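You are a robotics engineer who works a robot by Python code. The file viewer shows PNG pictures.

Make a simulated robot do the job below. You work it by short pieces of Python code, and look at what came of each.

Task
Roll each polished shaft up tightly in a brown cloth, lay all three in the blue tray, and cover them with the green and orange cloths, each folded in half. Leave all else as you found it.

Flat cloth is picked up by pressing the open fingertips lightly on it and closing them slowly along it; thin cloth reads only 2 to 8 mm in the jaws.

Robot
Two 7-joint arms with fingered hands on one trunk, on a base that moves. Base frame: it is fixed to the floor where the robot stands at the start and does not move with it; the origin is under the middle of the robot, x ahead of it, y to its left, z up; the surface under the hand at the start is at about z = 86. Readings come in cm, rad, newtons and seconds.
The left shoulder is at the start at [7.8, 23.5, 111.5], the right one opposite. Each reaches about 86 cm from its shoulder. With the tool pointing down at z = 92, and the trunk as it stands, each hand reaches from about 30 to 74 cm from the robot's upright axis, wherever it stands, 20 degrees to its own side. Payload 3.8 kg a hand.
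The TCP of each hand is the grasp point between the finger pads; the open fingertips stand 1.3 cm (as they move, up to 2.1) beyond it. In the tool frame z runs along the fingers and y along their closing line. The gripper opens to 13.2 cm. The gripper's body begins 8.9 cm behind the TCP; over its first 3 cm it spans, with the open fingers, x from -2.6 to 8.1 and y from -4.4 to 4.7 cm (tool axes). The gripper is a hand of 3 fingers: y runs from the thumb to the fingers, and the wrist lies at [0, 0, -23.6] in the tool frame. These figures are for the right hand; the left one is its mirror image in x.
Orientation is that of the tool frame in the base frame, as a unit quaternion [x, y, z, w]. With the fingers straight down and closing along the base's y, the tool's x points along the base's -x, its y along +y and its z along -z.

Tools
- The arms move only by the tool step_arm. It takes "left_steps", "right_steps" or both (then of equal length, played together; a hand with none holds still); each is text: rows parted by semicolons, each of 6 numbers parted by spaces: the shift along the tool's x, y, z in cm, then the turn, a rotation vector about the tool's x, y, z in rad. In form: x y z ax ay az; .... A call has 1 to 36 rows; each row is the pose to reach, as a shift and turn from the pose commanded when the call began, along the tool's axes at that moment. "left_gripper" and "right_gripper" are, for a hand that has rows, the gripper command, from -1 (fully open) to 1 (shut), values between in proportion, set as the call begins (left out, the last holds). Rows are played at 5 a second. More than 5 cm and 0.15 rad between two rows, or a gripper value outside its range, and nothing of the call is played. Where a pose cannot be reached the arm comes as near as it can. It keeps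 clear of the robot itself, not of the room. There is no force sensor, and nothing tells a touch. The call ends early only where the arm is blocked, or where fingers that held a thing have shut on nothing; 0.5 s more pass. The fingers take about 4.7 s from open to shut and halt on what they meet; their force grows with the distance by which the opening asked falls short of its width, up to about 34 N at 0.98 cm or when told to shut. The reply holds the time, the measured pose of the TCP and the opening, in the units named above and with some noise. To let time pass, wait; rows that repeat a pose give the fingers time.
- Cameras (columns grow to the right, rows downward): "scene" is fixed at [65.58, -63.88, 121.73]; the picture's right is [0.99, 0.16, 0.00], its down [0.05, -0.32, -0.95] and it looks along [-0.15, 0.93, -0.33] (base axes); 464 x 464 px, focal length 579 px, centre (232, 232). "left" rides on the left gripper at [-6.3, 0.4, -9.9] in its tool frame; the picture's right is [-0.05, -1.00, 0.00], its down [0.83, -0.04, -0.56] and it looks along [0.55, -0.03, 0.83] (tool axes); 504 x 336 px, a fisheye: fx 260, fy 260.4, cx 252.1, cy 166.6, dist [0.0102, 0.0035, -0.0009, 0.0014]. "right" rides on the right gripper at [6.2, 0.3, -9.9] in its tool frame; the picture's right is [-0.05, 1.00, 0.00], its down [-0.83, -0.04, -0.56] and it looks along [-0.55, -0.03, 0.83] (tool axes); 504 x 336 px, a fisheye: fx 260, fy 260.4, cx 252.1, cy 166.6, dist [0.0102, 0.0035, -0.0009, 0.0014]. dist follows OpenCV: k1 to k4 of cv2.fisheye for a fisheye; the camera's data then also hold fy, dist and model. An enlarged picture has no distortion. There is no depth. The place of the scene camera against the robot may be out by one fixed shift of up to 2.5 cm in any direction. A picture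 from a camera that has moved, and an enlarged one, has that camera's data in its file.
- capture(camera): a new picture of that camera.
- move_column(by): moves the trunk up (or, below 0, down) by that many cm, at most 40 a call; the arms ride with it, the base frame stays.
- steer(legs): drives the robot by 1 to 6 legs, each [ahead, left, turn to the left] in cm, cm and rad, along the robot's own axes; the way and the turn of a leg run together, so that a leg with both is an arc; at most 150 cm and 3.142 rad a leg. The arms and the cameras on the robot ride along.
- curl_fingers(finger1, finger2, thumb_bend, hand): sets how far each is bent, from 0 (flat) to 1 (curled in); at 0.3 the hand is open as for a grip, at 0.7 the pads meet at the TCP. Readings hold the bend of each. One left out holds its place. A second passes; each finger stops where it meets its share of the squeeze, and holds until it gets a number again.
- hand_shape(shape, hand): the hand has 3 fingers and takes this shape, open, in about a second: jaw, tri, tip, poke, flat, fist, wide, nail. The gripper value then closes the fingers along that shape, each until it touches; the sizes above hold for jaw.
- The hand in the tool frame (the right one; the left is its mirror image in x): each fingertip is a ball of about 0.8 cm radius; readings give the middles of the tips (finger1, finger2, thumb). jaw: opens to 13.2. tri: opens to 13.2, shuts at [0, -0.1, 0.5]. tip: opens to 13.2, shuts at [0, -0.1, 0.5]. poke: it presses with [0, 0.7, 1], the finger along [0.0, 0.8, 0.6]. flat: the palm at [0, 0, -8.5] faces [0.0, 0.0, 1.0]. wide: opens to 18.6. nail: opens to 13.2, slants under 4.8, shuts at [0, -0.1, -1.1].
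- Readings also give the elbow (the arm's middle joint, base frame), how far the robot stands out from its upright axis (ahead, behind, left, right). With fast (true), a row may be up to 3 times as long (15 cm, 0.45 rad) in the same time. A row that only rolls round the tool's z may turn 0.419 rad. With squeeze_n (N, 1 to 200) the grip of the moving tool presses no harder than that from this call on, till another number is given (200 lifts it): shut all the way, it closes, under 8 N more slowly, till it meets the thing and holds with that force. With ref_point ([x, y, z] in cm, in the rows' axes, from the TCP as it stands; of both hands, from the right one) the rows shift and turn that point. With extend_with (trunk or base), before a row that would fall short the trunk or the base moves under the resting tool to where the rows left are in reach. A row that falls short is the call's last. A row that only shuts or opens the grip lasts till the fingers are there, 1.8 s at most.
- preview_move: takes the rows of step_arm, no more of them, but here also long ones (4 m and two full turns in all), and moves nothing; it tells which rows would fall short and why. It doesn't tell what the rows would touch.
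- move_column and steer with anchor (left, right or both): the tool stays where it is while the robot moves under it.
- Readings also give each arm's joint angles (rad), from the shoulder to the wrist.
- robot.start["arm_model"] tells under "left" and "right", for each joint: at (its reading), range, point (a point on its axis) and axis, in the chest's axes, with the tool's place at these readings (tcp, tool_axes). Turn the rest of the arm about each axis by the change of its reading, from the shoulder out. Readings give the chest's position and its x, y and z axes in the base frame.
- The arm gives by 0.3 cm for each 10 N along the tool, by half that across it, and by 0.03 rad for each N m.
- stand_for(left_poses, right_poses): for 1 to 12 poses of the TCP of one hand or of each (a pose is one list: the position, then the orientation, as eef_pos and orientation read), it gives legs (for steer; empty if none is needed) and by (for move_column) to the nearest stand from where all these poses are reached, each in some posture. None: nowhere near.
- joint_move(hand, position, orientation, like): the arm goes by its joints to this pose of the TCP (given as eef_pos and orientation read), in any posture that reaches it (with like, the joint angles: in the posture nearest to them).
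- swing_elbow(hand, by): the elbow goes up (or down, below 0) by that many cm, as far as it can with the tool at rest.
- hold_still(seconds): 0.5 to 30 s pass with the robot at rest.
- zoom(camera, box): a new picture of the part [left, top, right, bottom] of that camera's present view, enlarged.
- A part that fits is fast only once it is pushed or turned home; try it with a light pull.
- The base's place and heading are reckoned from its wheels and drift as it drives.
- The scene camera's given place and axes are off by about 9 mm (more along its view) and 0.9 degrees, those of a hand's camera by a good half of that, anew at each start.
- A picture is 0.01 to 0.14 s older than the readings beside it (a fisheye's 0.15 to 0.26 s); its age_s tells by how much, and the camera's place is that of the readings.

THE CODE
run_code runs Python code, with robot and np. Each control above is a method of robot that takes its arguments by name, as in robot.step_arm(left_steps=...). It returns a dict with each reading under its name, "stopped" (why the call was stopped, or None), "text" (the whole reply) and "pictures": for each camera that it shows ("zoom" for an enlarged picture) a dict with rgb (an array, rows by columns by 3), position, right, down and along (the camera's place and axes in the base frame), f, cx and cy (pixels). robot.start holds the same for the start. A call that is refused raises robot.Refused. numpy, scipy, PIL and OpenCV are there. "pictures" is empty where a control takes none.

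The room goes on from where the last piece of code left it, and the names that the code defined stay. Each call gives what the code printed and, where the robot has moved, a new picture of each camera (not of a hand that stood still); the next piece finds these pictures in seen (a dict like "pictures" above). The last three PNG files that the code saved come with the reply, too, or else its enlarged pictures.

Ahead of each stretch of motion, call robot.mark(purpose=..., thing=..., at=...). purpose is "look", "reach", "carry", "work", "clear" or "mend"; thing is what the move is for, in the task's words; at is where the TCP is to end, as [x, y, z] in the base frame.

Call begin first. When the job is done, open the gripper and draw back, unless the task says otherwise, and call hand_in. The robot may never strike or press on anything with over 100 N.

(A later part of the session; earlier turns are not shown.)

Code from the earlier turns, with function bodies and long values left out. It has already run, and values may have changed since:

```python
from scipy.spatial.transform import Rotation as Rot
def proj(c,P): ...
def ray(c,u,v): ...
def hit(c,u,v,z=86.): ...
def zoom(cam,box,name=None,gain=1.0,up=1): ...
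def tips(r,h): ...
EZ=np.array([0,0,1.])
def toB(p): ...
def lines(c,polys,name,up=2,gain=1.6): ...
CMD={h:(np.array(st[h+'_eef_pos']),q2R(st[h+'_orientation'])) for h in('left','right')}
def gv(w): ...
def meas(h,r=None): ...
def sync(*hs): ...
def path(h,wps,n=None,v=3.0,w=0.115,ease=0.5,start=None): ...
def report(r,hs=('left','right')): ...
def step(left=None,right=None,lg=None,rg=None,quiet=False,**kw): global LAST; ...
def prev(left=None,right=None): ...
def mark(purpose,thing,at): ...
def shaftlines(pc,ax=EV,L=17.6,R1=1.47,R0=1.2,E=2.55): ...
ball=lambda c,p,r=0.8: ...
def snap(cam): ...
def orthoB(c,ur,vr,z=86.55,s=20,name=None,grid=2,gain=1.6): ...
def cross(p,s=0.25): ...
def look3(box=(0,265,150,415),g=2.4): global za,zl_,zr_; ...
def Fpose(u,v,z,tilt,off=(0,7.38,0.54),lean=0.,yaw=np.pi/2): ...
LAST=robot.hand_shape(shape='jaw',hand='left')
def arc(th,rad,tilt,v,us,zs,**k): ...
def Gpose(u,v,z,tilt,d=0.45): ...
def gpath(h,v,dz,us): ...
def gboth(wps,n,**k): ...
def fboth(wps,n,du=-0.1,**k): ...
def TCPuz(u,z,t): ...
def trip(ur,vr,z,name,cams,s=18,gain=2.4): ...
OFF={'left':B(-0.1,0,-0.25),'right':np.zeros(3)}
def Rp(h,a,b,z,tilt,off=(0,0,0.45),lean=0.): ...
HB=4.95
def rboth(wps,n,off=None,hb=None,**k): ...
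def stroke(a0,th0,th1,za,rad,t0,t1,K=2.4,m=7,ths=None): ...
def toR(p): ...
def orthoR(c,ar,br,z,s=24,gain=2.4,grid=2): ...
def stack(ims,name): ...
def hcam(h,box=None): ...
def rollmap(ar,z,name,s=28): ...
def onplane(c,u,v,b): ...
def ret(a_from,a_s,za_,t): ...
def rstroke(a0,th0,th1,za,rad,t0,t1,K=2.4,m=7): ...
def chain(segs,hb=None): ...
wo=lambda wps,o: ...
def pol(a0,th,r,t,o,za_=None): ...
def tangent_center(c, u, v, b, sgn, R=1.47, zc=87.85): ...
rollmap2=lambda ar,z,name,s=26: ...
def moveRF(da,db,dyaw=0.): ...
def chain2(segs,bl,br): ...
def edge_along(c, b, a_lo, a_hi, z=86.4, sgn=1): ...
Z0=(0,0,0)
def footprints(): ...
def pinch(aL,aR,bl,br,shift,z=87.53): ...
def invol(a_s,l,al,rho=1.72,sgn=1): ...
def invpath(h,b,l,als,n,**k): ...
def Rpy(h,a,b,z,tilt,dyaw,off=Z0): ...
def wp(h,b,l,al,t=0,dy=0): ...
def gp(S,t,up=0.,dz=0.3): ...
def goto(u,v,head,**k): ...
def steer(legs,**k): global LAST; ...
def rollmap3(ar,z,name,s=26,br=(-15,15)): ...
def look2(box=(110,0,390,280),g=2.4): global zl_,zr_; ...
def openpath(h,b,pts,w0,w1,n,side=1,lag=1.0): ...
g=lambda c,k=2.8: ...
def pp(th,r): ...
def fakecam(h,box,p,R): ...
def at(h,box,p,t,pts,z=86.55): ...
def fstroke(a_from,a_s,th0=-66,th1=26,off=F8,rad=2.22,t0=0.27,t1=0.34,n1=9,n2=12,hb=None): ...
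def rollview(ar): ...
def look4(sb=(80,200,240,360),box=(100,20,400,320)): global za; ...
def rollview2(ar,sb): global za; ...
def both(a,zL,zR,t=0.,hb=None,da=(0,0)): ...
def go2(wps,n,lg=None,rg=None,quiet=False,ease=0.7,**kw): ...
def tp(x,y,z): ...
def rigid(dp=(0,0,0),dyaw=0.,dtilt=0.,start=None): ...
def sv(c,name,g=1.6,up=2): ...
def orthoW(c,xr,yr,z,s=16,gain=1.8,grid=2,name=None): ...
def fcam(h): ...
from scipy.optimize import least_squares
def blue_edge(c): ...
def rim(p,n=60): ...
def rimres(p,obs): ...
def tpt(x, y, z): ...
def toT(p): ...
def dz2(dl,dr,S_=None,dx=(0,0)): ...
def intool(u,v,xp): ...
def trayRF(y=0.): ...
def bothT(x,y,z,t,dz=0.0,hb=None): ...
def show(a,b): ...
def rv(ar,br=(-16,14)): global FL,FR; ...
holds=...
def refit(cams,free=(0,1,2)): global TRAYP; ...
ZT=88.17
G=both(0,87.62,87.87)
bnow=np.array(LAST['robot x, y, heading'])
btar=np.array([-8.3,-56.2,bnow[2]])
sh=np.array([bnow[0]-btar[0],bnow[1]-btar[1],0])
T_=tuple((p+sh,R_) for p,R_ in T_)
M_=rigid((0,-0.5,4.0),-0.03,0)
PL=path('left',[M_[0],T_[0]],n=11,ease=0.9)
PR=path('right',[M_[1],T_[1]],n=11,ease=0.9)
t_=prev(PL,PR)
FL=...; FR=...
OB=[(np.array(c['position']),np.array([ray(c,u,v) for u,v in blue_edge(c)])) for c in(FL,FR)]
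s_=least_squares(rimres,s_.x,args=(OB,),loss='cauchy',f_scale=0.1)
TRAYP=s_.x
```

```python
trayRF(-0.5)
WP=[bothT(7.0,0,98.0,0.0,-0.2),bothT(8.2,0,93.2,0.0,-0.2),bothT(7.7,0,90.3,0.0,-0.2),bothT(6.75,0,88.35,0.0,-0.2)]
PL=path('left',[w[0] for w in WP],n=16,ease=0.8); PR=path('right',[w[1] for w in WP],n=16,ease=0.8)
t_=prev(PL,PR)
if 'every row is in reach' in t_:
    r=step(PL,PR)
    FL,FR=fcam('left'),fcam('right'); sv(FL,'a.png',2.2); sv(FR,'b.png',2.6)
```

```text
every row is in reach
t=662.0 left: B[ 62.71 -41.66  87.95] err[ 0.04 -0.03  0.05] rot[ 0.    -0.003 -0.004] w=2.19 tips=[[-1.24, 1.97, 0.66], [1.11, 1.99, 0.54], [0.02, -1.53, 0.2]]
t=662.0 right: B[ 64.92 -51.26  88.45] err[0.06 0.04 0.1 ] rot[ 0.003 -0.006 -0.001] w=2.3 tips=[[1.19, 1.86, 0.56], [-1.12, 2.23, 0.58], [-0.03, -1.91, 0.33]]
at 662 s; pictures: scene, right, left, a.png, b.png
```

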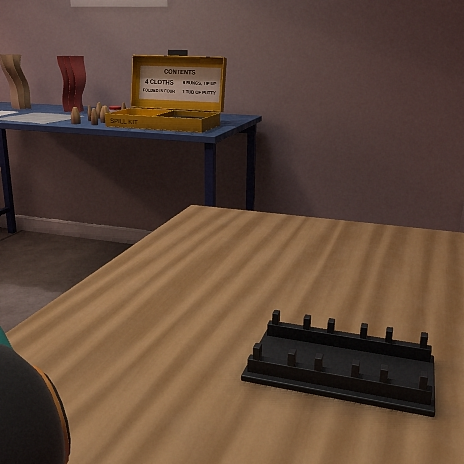

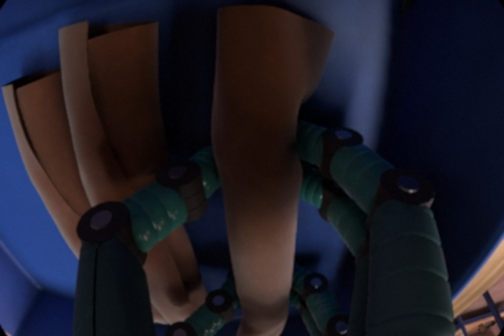

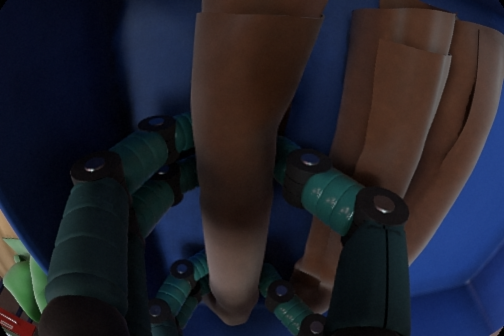

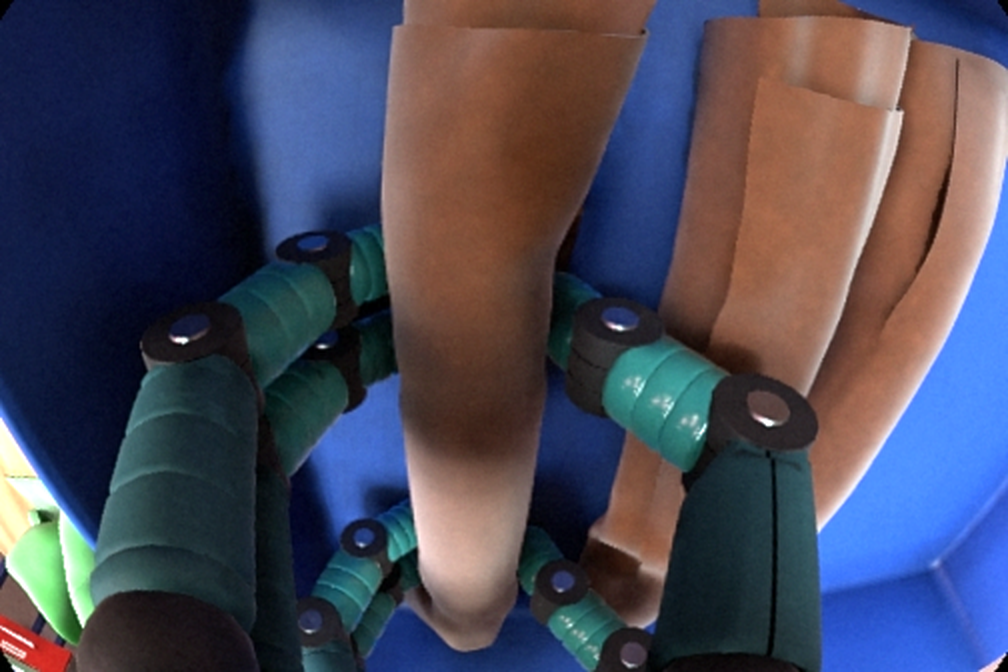

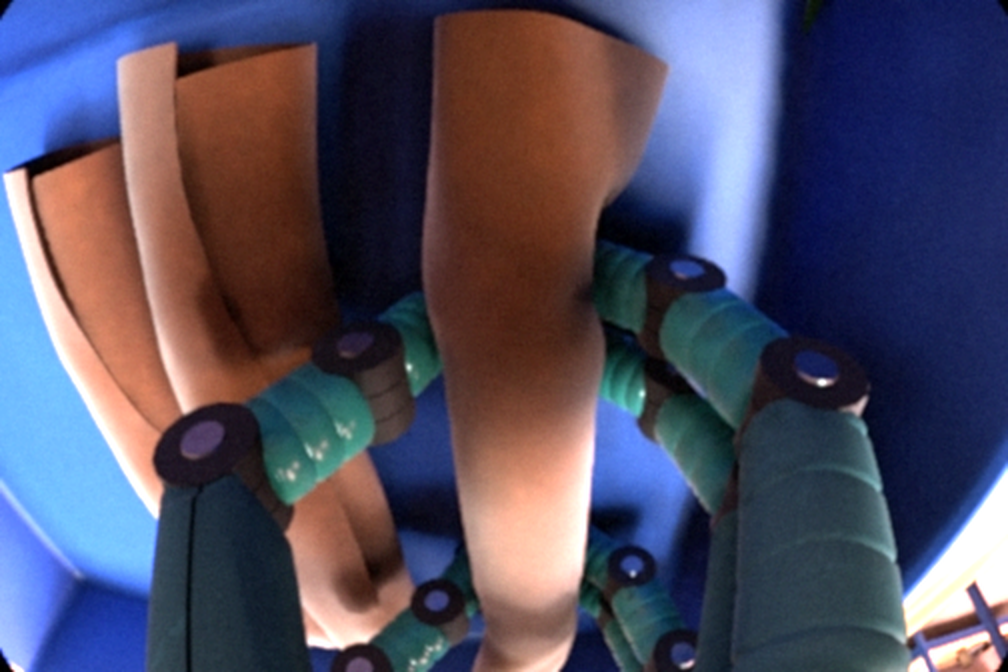

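```python
mark('clear','third rolled shaft in the blue tray',bothT(7.5,0,91,0.2)[1][0])
r=go2([bothT(6.7,0,88.3,0.0,-0.2)],n=5,lg=gv(4.7),rg=gv(4.7),ease=0.1,squeeze_n=200)
FL,FR=fcam('left'),fcam('right'); sv(FL,'a.png',2.2); sv(FR,'b.png',2.6)
stack([orthoR(c,(0,16),(-15,15),88.5,s=28,gain=2.6) for c in(FL,FR)],'c.png')
```

```text
t=664.2 left: B[ 62.64 -41.58  87.93] err[0.02 0.06 0.08] rot[ 0.    -0.003 -0.001] w=4.7 tips=[[-1.22, 3.17, 0.47], [1.2, 3.2, 0.45], [-0.02, -3.32, 0.36]]
t=664.2 right: B[ 64.81 -51.3   88.33] err[-0.01  0.01  0.03] rot[ 0.002 -0.004 -0.001] w=3.58 tips=[[1.17, 2.61, 0.5], [-1.18, 2.52, 0.45], [-0.04, -2.58, 0.48]]
at 665 s; pictures: scene, right, left, a.png, b.png, c.png
```

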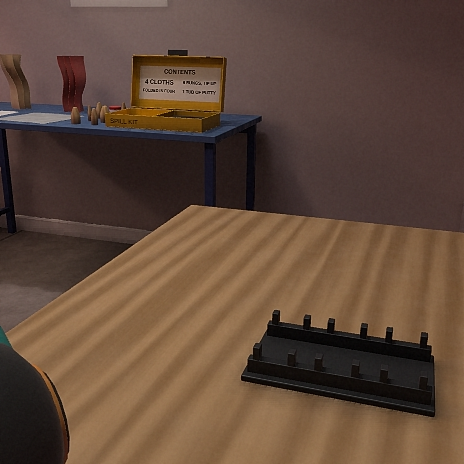

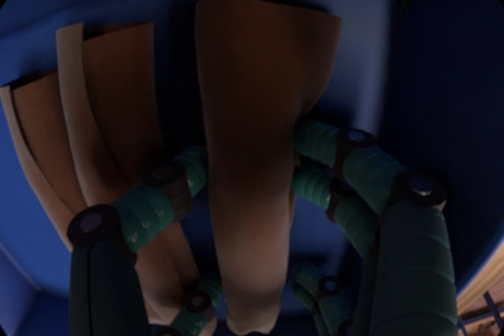

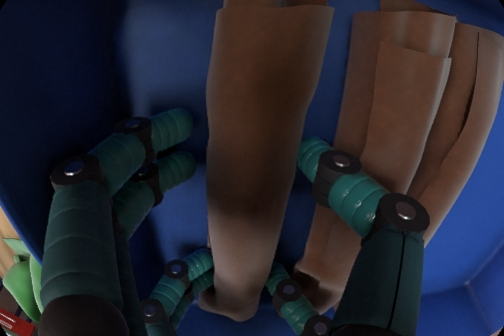

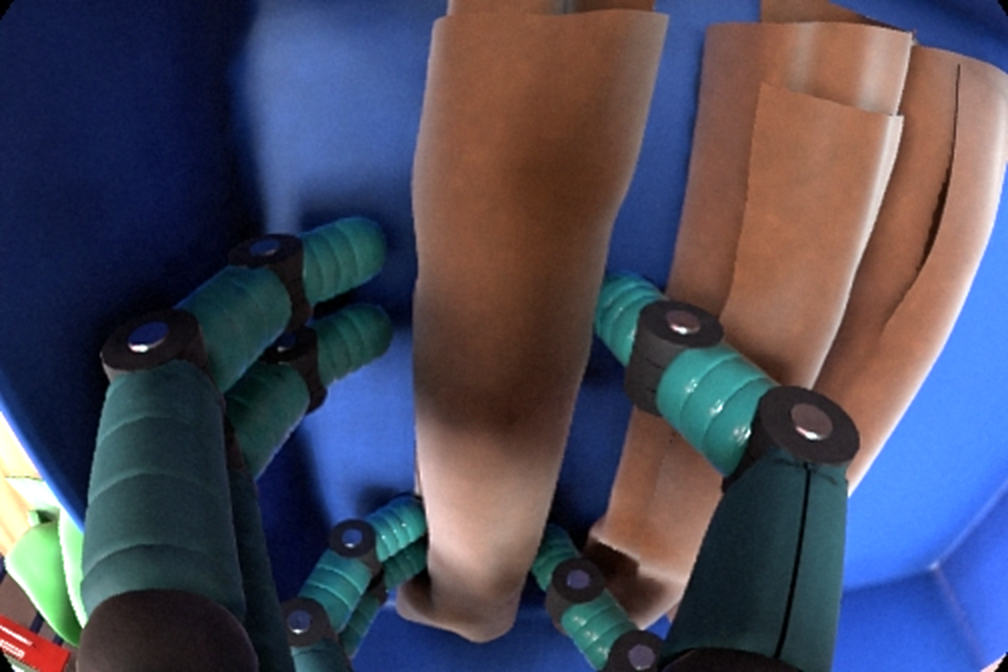

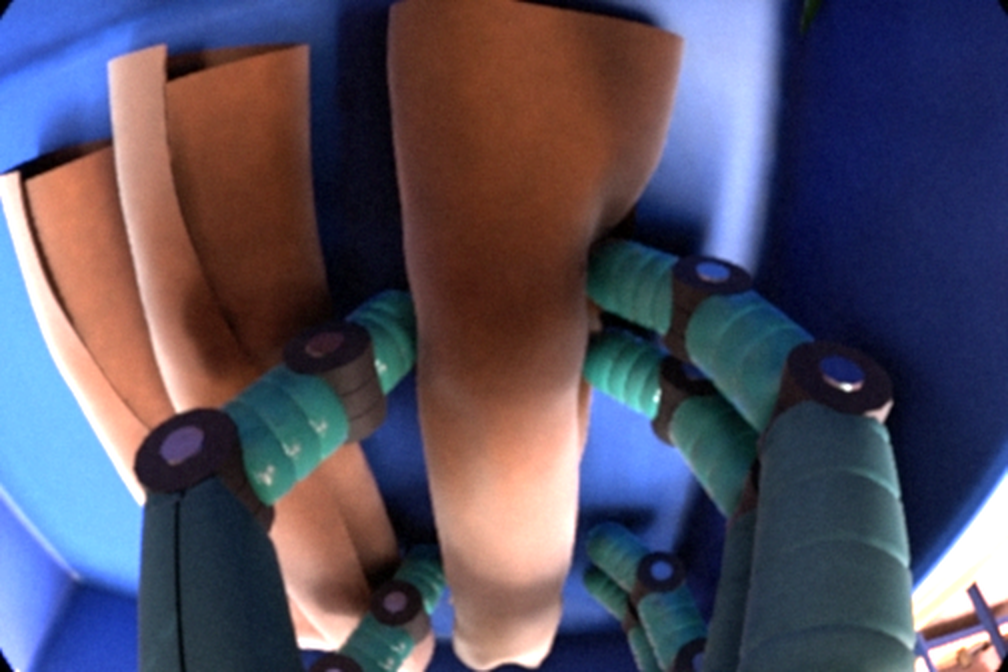

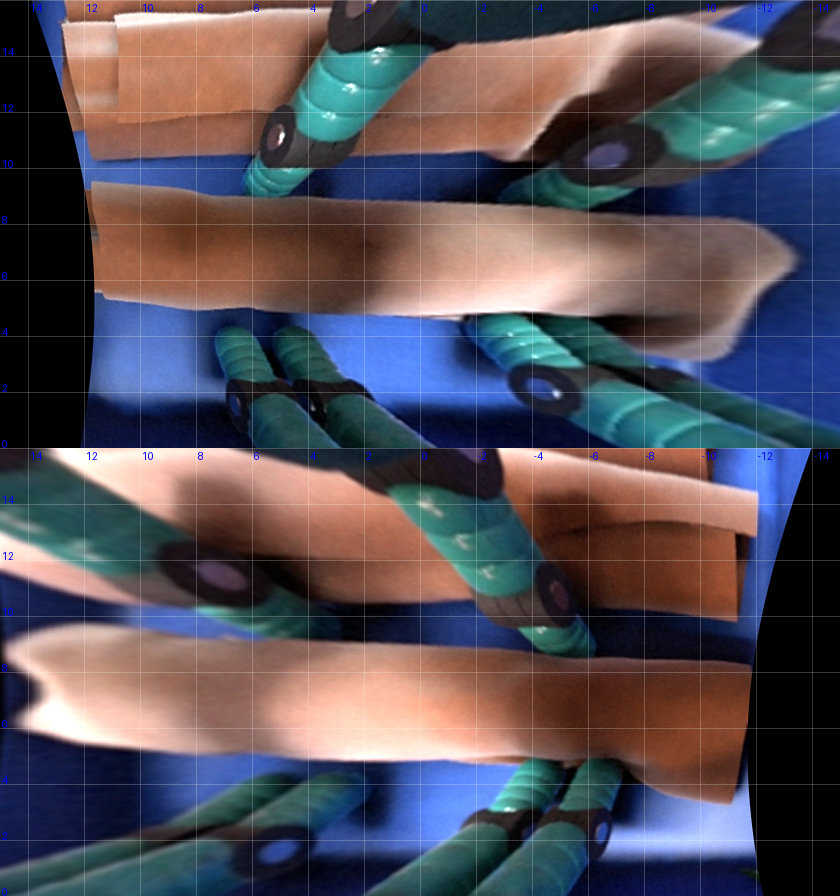

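```python
F47=(0,3.15,0.5); a_s=6.85
r=go2([bothT(6.65,0,88.5,0.02,-0.2)],n=3,lg=gv(4.75),rg=gv(4.9),ease=0.1)
if r['right_grip_width']>4.3:
    S=stroke(a_s,-42,10,ZT+0.05,2.24,0.24,0.33,K=2.45,m=5)
    P=chain([(wo([(3.7,89.2,0.06),(4.2,ZT+2.2,0.17),S[0]],F47),7,dict(ease=0.5)),(wo(S[1:],F47),9,dict(ease=0.6))])
    for p,R_ in P['right'][:9]: print(toT(p+R_@np.array(F47)).round(2),toT(p+R_@np.array([0,-3.3,0.45])).round(2),toT(p+R_@np.array([0,5.15,-4.7])).round(2))
    t_=prev(P['left'],P['right'])
    mark('work','third rolled shaft, up against the second',P['right'][-1][0])
    r=step(left=P['left'],right=P['right'])
    FL,FR=fcam('left'),fcam('right'); sv(FL,'a.png',2.2); sv(FR,'b.png',2.6)
    stack([orthoR(c,(3,22),(-15,15),88.5,s=26,gain=2.4) for c in(FL,FR)],'c.png')
```

```text
t=670.0 left: B[ 62.49 -41.65  88.08] err[-0.08 -0.    0.03] rot[ 0.002  0.003 -0.001] w=4.7 tips=[[-1.22, 3.17, 0.47], [1.2, 3.2, 0.45], [-0.02, -3.32, 0.36]]
t=670.0 right: B[ 64.76 -51.31  88.48] err[-0.01  0.02 -0.02] rot[ 0.002  0.003 -0.001] w=4.88 tips=[[1.26, 3.18, 0.49], [-1.18, 3.17, 0.5], [0.03, -3.34, 0.39]]
[ 3.59 -5.45 88.55] [10.03 -5.45 88.84] [ 1.4  -5.45 93.68]
[ 3.71 -5.45 89.25] [10.15 -5.45 89.7 ] [ 1.39 -5.45 94.31]
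[ 3.86 -5.45 89.87] [10.27 -5.45 90.58] [ 1.34 -5.45 94.83]
[ 4.04 -5.45 90.32] [10.41 -5.45 91.3 ] [ 1.31 -5.45 95.18]
[ 4.33 -5.45 90.33] [10.66 -5.45 91.55] [ 1.42 -5.45 95.07]
[ 4.88 -5.45 90.14] [11.16 -5.45 91.57] [ 1.8  -5.45 94.78]
[ 5.35 -5.45 89.88] [11.6  -5.45 91.47] [ 2.17 -5.45 94.46]
[ 5.6  -5.45 89.97] [11.85 -5.45 91.59] [ 2.4  -5.45 94.53]
[ 6.   -5.45 90.1 ] [12.23 -5.45 91.77] [ 2.75 -5.45 94.62]
every row is in reach
t=674.4 left: B[ 68.01 -40.48  91.86] err[-0.07 -0.02  0.15] rot[ 0.003 -0.003 -0.   ] w=4.65 tips=[[-1.26, 3.06, 0.54], [1.23, 2.99, 0.56], [-0.02, -3.32, 0.36]]
t=674.4 right: B[ 70.19 -50.07  92.24] err[-0.09  0.07  0.28] rot[0.004 0.002 0.002] w=4.79 tips=[[1.26, 3.18, 0.49], [-1.24, 3.1, 0.52], [0.03, -3.34, 0.39]]
at 676 s; pictures: scene, right, left, a.png, b.png, c.png
```

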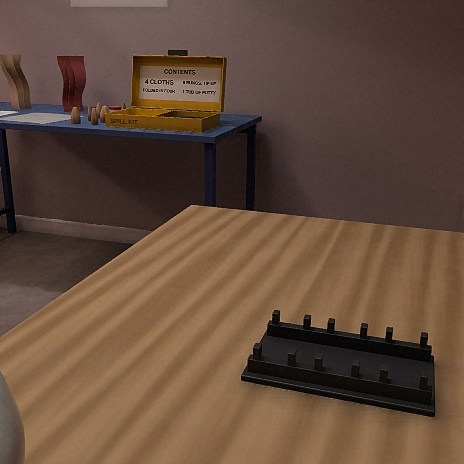

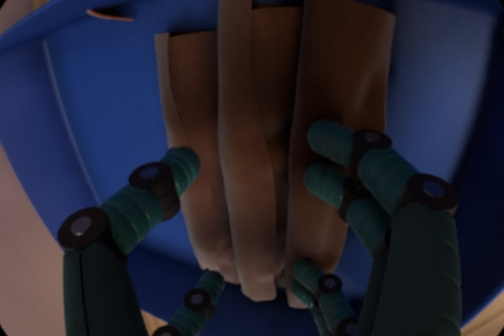

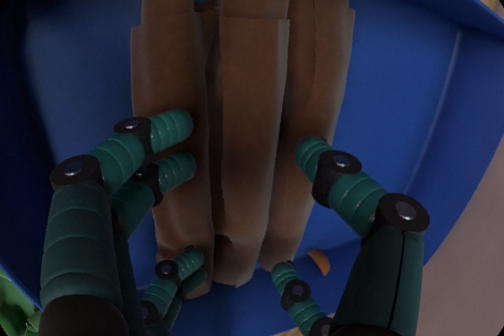

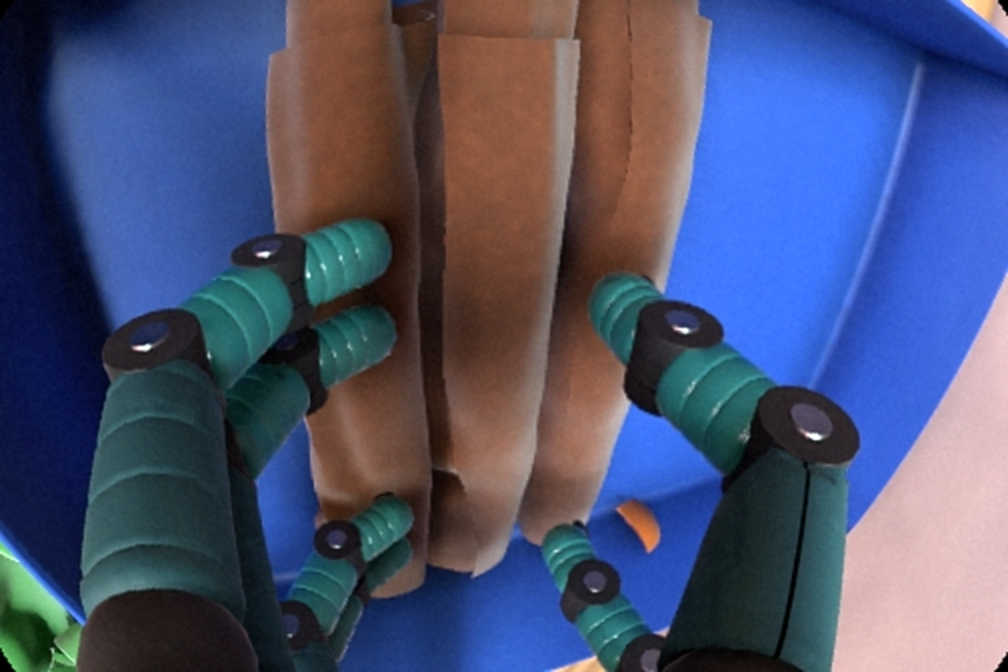

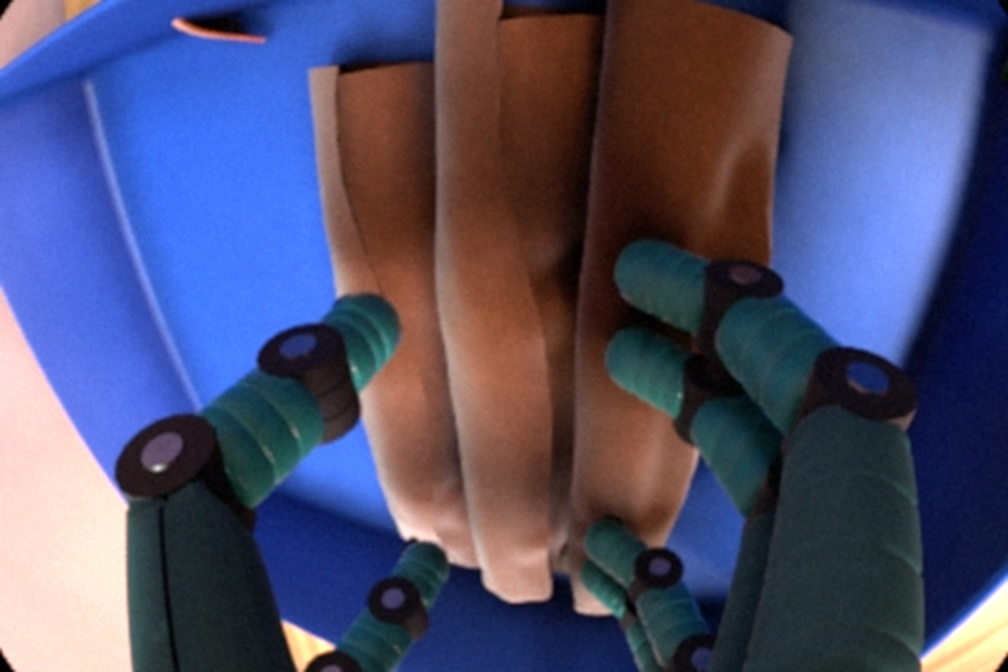

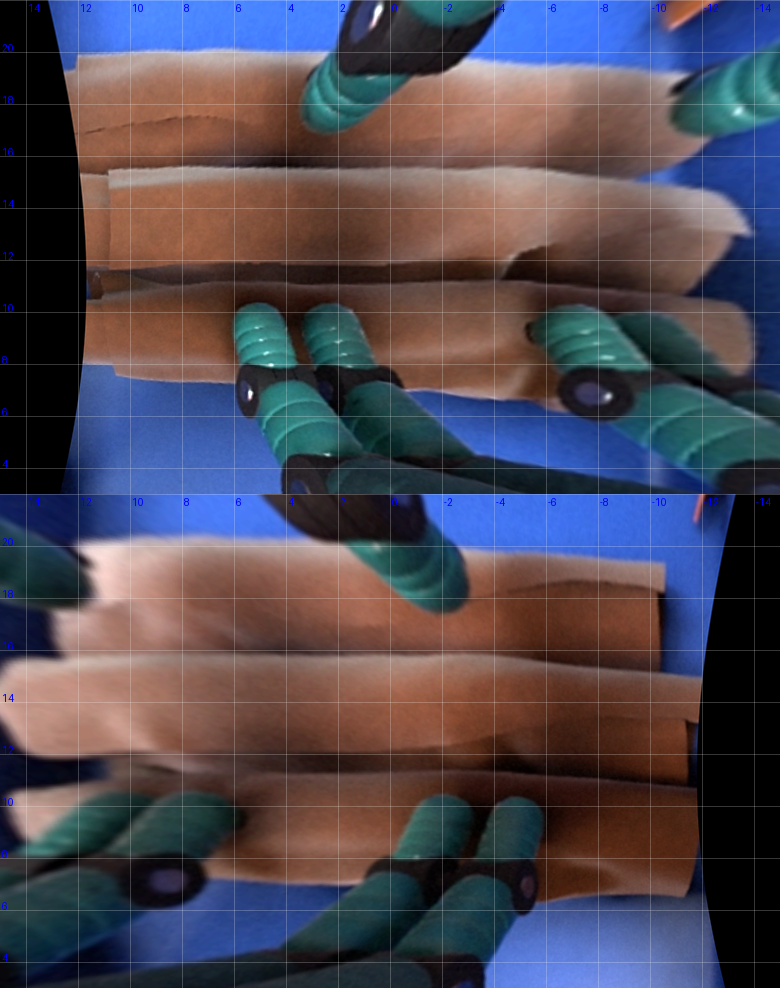

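```python
mark('clear','third rolled shaft in the blue tray',Rp('right',0,-13,105,0.0,Z0)[0])
PL=path('left',[Rp('left',9.45,HB,ZT+4.2,0.33,F47),Rp('left',9.5,HB+0.5,99,0.2,Z0),Rp('left',-1,12,105,0.0,Z0)],n=13,ease=0.7)
PR=path('right',[Rp('right',9.45,-HB,ZT+4.2,0.33,F47),Rp('right',9.5,-HB-0.5,99,0.2,Z0),Rp('right',-1,-13,105,0.0,Z0)],n=13,ease=0.7)
t_=prev(PL,PR)
r=step(PL,PR,lg=gv(8),rg=gv(8),quiet=True)
V1=[fcam('left'),fcam('right')]
sv(V1[0],'a.png',1.6); sv(V1[1],'b.png',1.8)
orthoW(V1[0],(10,100),(-125,-35),86.5,s=10,gain=1.6,grid=5,name='c.png')
```

```text
every row is in reach
at 681 s; pictures: scene, right, left, a.png, b.png, c.png
```

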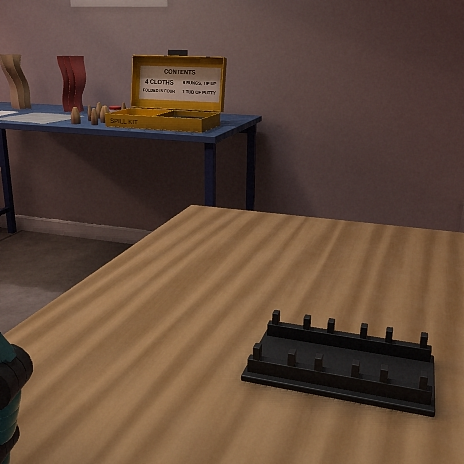

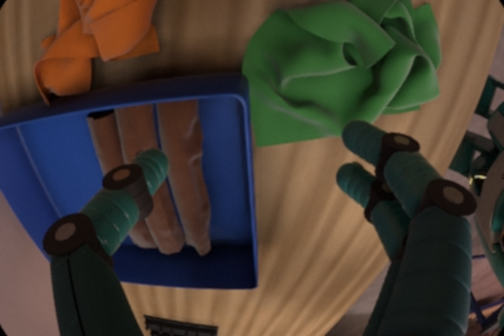

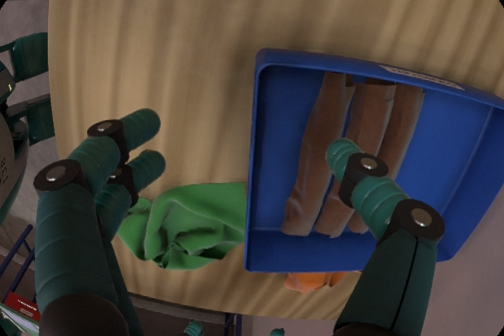

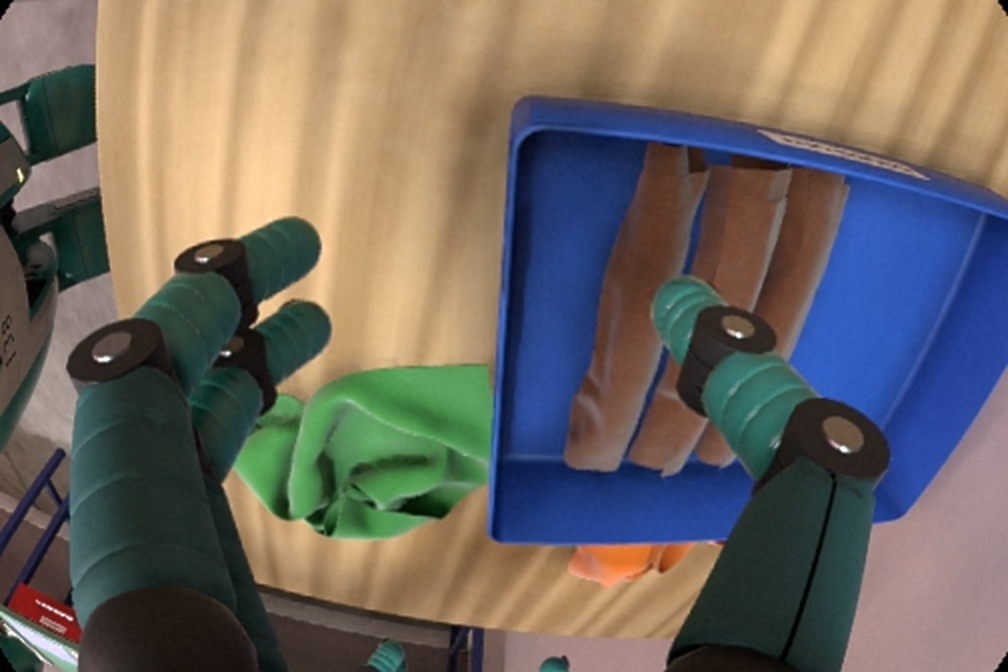

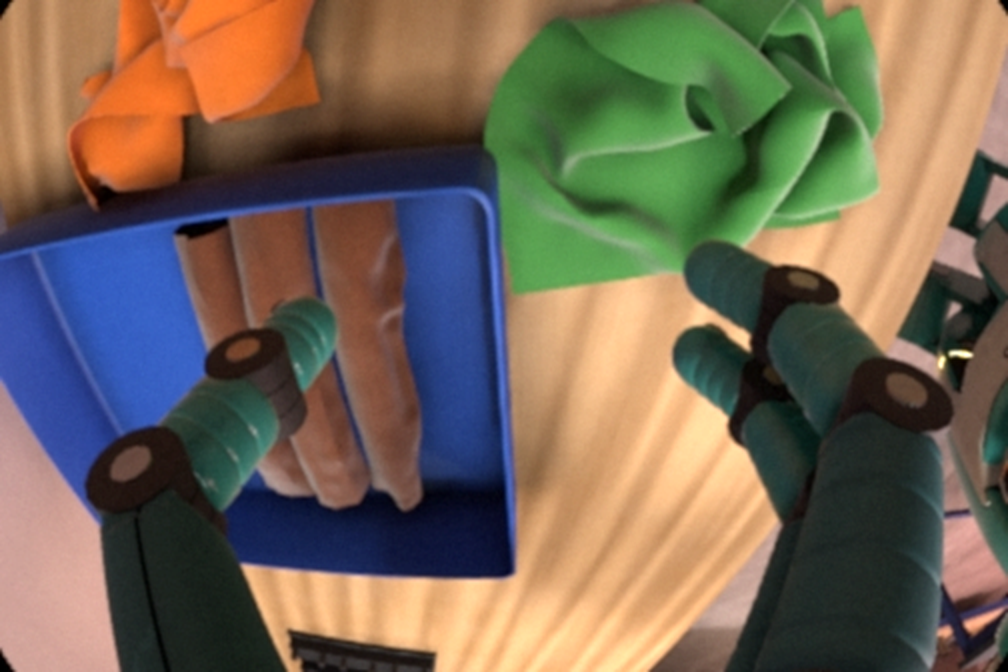

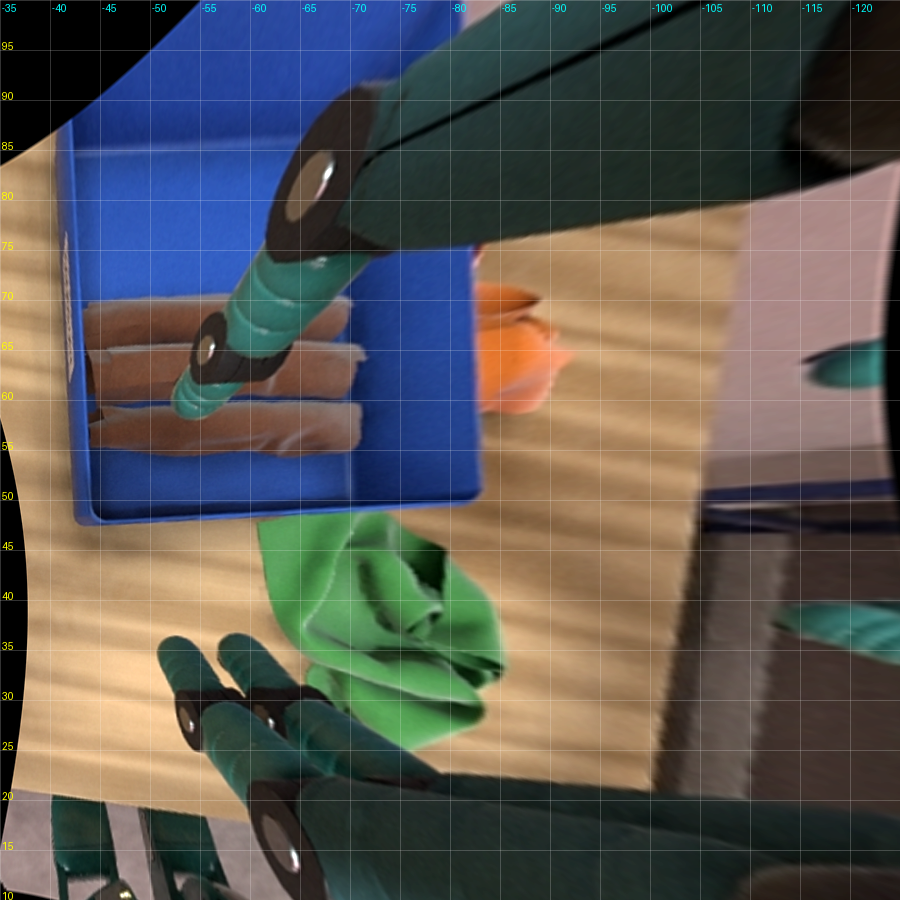

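```python
GR=hcam('right',(235,0,445,160)); im=sv(GR,'a.png',2.2,2)
GL=hcam('left',(105,165,255,285)); sv(GL,'b.png',1.7,2)
OR_=hcam('right',(20,0,170,120)); sv(OR_,'c.png',1.8,2)
print(GR['rgb'].shape,GL['rgb'].shape)
```

```text
(504, 504, 3) (504, 504, 3)
at 687 s; pictures: a.png, b.png, c.png
```

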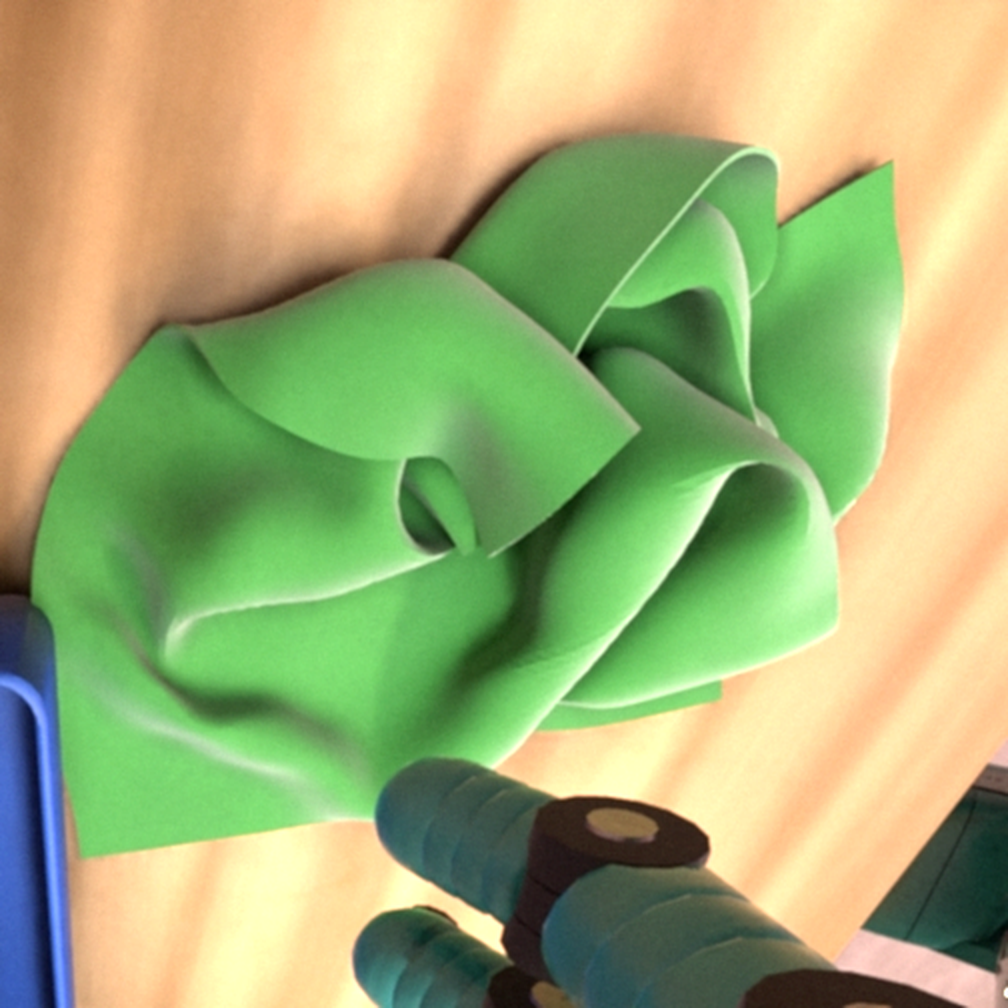

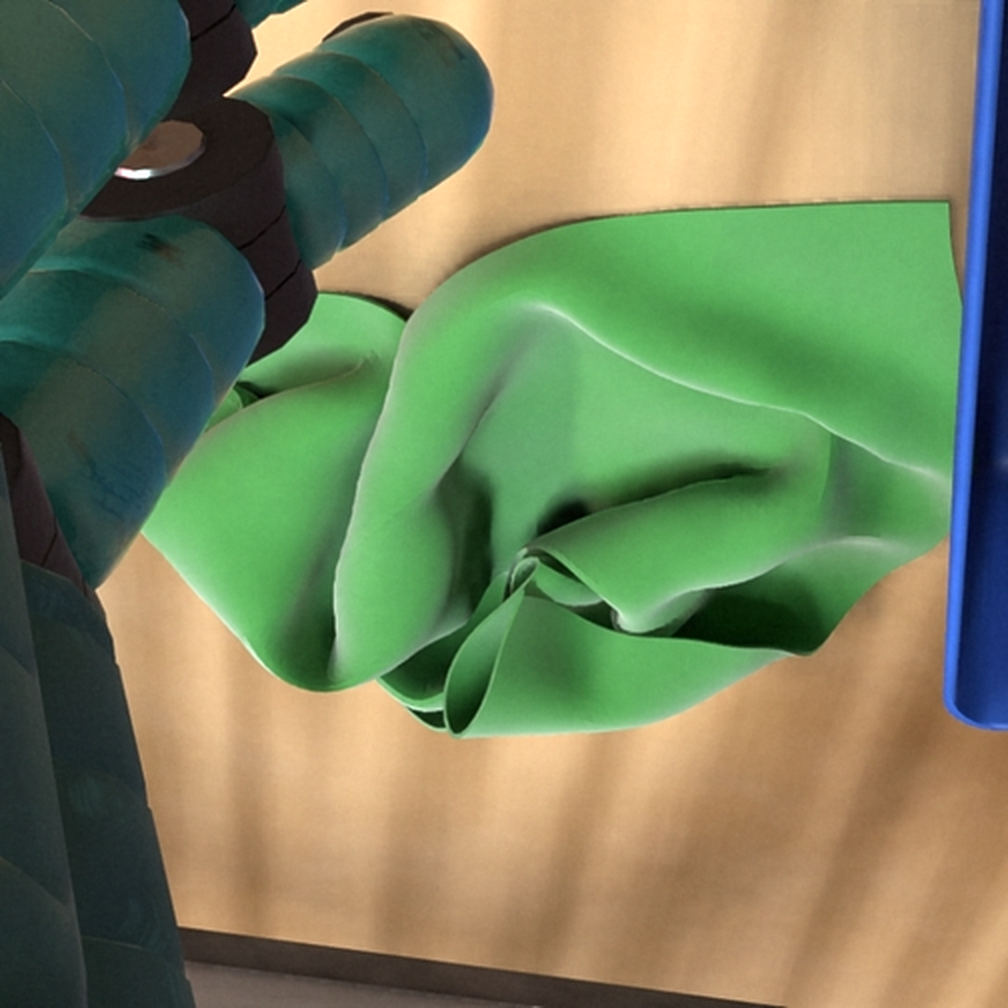

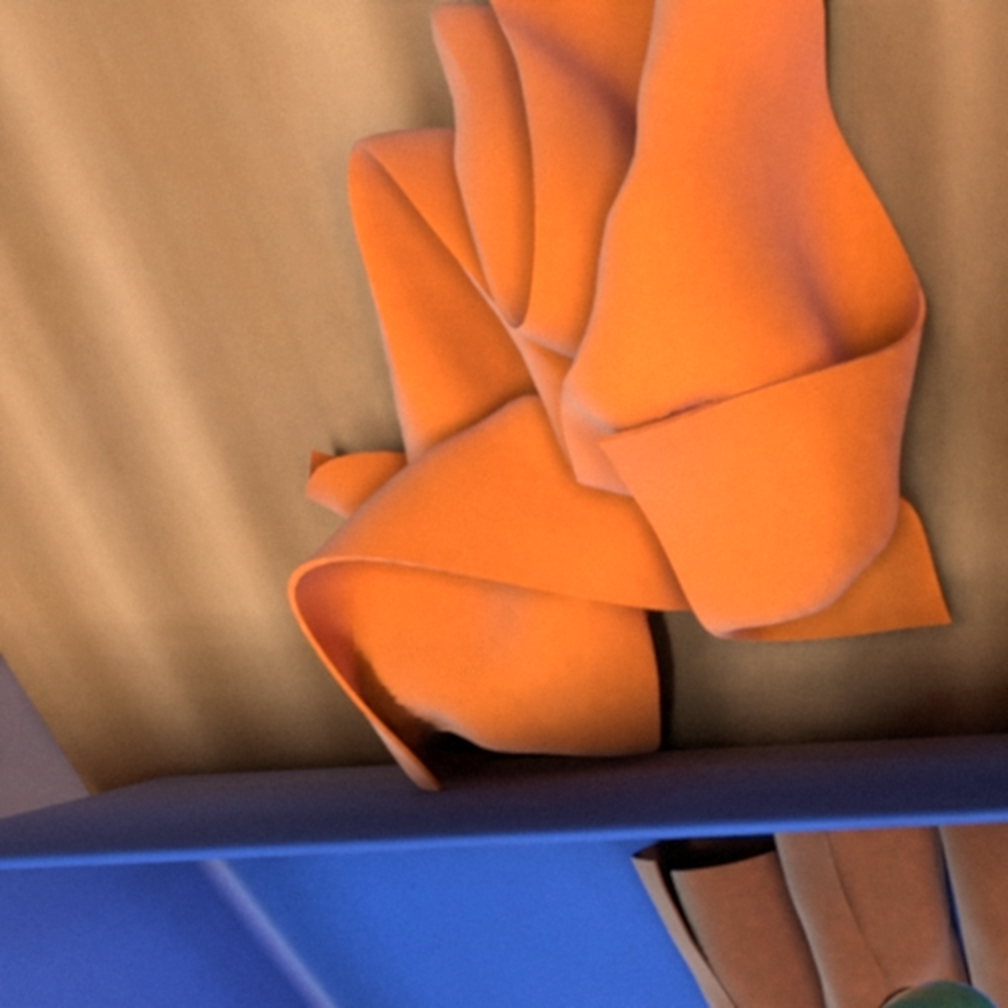

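```python
K={'K1':(82,857),'K2':(720,700),'K3':(892,160),'e1':(375,818),'e2':(32,590)}
for k,(u,v) in K.items(): p=hit(GR,u/2,v/2,86.55); print(k,p.round(2),toT(p).round(2))
print('K1 left cam',hit(GL,948/2,202/2,86.55).round(2))
# epipolar lines of K4 candidates in the left picture
ls=[]
for (u,v) in((640,430),(490,555),(165,325),(745,463),(838,625),(760,150),(405,462)):
    ls.append(np.array([hit(GR,u/2,v/2,z) for z in np.linspace(86.5,93,2)]))
    print((u,v),ls[-1].round(1).tolist(),(proj(GL,ls[-1])*2).round().tolist())
lines(GL,ls,'b.png',2,1.7)
orthoW(GR,(18,52),(-90,-55),87.5,s=28,gain=2.2,name='a.png')
print(LAST['robot x, y, heading'],toT(CMD['left'][0]),toT(CMD['right'][0]))
```

```text
K1 [ 47.7  -60.38  86.55] [-1.11 -4.23 86.55]
K2 [ 26.81 -66.53  86.55] [-22.28  -9.34  86.55]
K3 [ 28.32 -79.96  86.55] [-21.43 -22.83  86.55]
e1 [ 37.23 -62.1   86.55] [-11.66  -5.43  86.55]
e2 [ 49.4  -69.81  86.55] [  0.12 -13.73  86.55]
K1 left cam [ 47.94 -60.79  86.55]
(640, 430) [[32.3, -74.2, 86.5], [35.9, -74.6, 93.0]] [[381.0, 509.0], [439.0, 725.0]]
(490, 555) [[35.5, -70.9, 86.5], [38.5, -72.1, 93.0]] [[483.0, 441.0], [529.0, 674.0]]
(165, 325) [[45.7, -76.6, 86.5], [46.3, -76.4, 93.0]] [[831.0, 591.0], [829.0, 788.0]]
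(745, 463) [[29.0, -73.4, 86.5], [33.4, -74.0, 93.0]] [[263.0, 482.0], [338.0, 705.0]]
(838, 625) [[24.1, -68.9, 86.5], [29.7, -70.6, 93.0]] [[52.0, 359.0], [162.0, 613.0]]
(760, 150) [[31.6, -80.1, 86.5], [35.4, -79.1, 93.0]] [[382.0, 630.0], [436.0, 817.0]]
(405, 462) [[38.7, -73.4, 86.5], [40.8, -74.0, 93.0]] [[597.0, 506.0], [626.0, 723.0]]
[-8.28, -56.08, 0.035] [ -1.09773226  11.52117559 104.75      ] [ -1.  -13.5 105. ]
at 687 s; pictures: b.png, a.png
```

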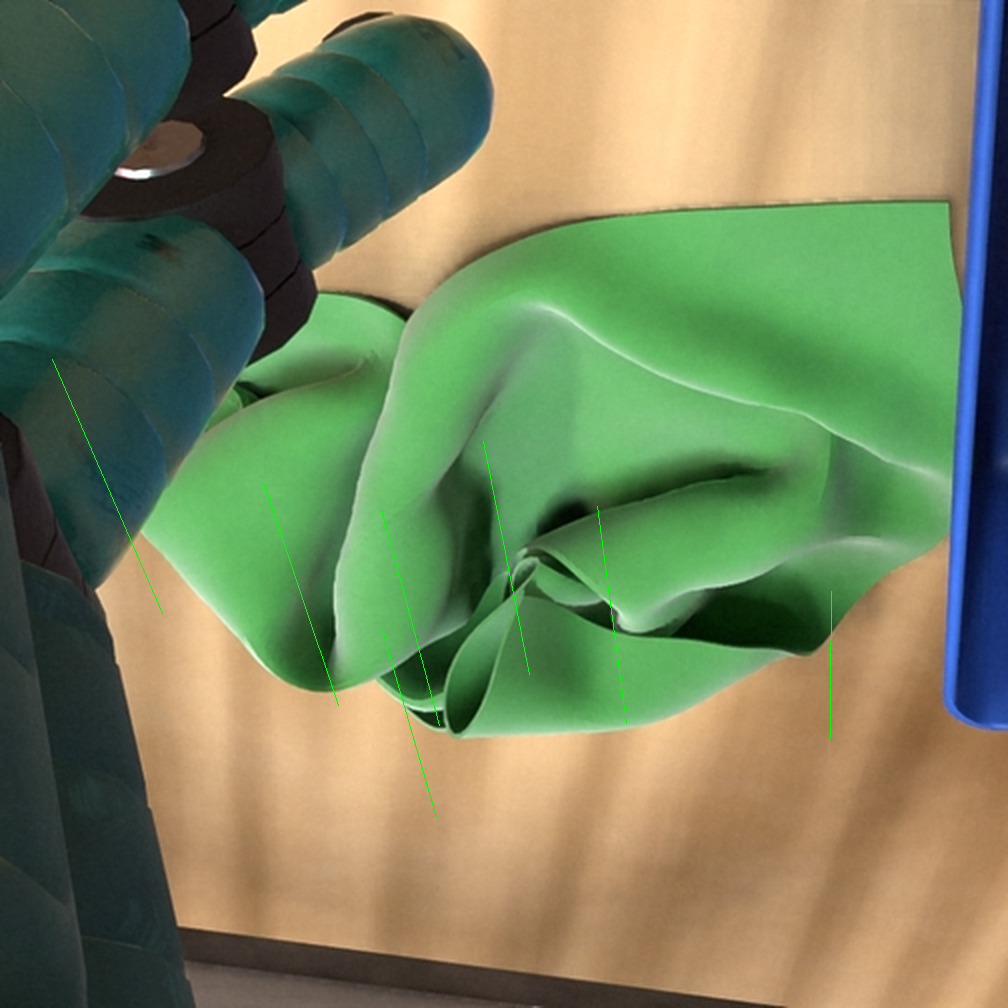

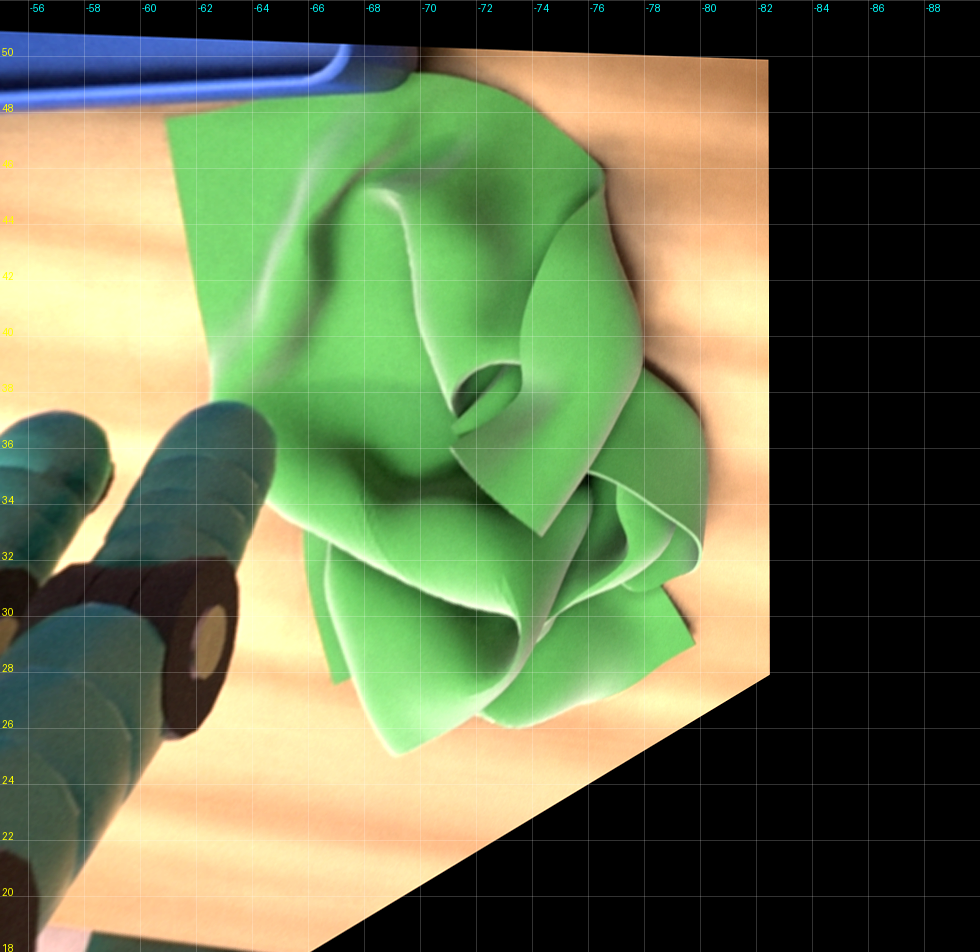

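```python
trayRF(0)
def TP(h,x,y,z,dyaw=0.,tilt=0.,lean=0.,off=Z0):
    """pose in the tray frame; dyaw from the standard attitude (thumb ahead); tilt/lean about the tray's axes"""
    Ry=Rot.from_rotvec(TRAYP[2]*EZ).as_matrix()
    R=Ry@Rot.from_rotvec([lean,0,0]).as_matrix()@Rot.from_rotvec([0,-tilt,0]).as_matrix()@Rot.from_rotvec((np.pi/2+dyaw)*EZ).as_matrix()@np.diag([-1.,1,-1])
    return tpt(x,y,z)+OFF[h]-R@np.array(off),R
print(np.abs(TP('left',0,0,90,0,0.2)[1]-Rp('left',0,0,90,0.2,Z0)[1]).max())
dyK=-np.pi/2+0.08
PL=path('left',[TP('left',-4.2,0,100.5,-0.95),TP('left',-3.9,-6.8,94,-1.45,0.03),TP('left',-3.45,-7.5,89.3,dyK,0.02)],n=18,ease=0.6)
PR=path('right',[TP('right',-6,-25,106,0,0.0,0.1),TP('right',-10,-33,104,0,0.0,0.25)],n=14)
t_=prev(PL,PR)
if 'every row is in reach' in t_:
    mark('reach','green cloth, its corner',TP('left',-3.45,-7.5,87.33)[0])
    r=step(PL,PR,lg=gv(2.6))
    print(toT(tips(r,'left')-OFF['left']).round(2)); print([l for l in r['text'].split('\n') if 'allow' in l])
    c=hcam('left',(110,20,390,300)); T_=tips(r,'left')-OFF['left']
    lines(c,[cross(np.array([p[0],p[1],86.55])) for p in T_],'a.png',2,2.0)
    c=hcam('right',(110,60,350,300)); lines(c,[cross(np.array([p[0],p[1],86.55])) for p in T_],'b.png',2,2.0)
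```

```text
3.3306690738754696e-16
every row is in reach
t=695.0 left: B[ 55.28 -55.47  89.09] err[0.05 0.   0.04] rot[ 0.001 -0.004  0.005] w=2.45 tips=[[-1.23, 2.09, 0.59], [1.17, 2.12, 0.5], [0.04, -2.23, 0.42]]
t=695.0 right: B[ 54.33 -81.79 104.07] err[-0.   -0.01  0.07] rot[ 0.001 -0.005  0.001] w=8.15 tips=[[1.23, 4.78, 0.51], [-1.17, 4.75, 0.52], [0.0, -4.88, 0.32]]
[[-2.34 -5.32 88.78]
 [-4.73 -5.49 88.81]
 [-3.24 -9.73 88.92]]
["left joints allow a turn about the tool's z of: [2.618, -3.316]", "right joints allow a turn about the tool's z of: [5.585, -0.349]"]
at 697 s; pictures: scene, right, left, a.png, b.png
```

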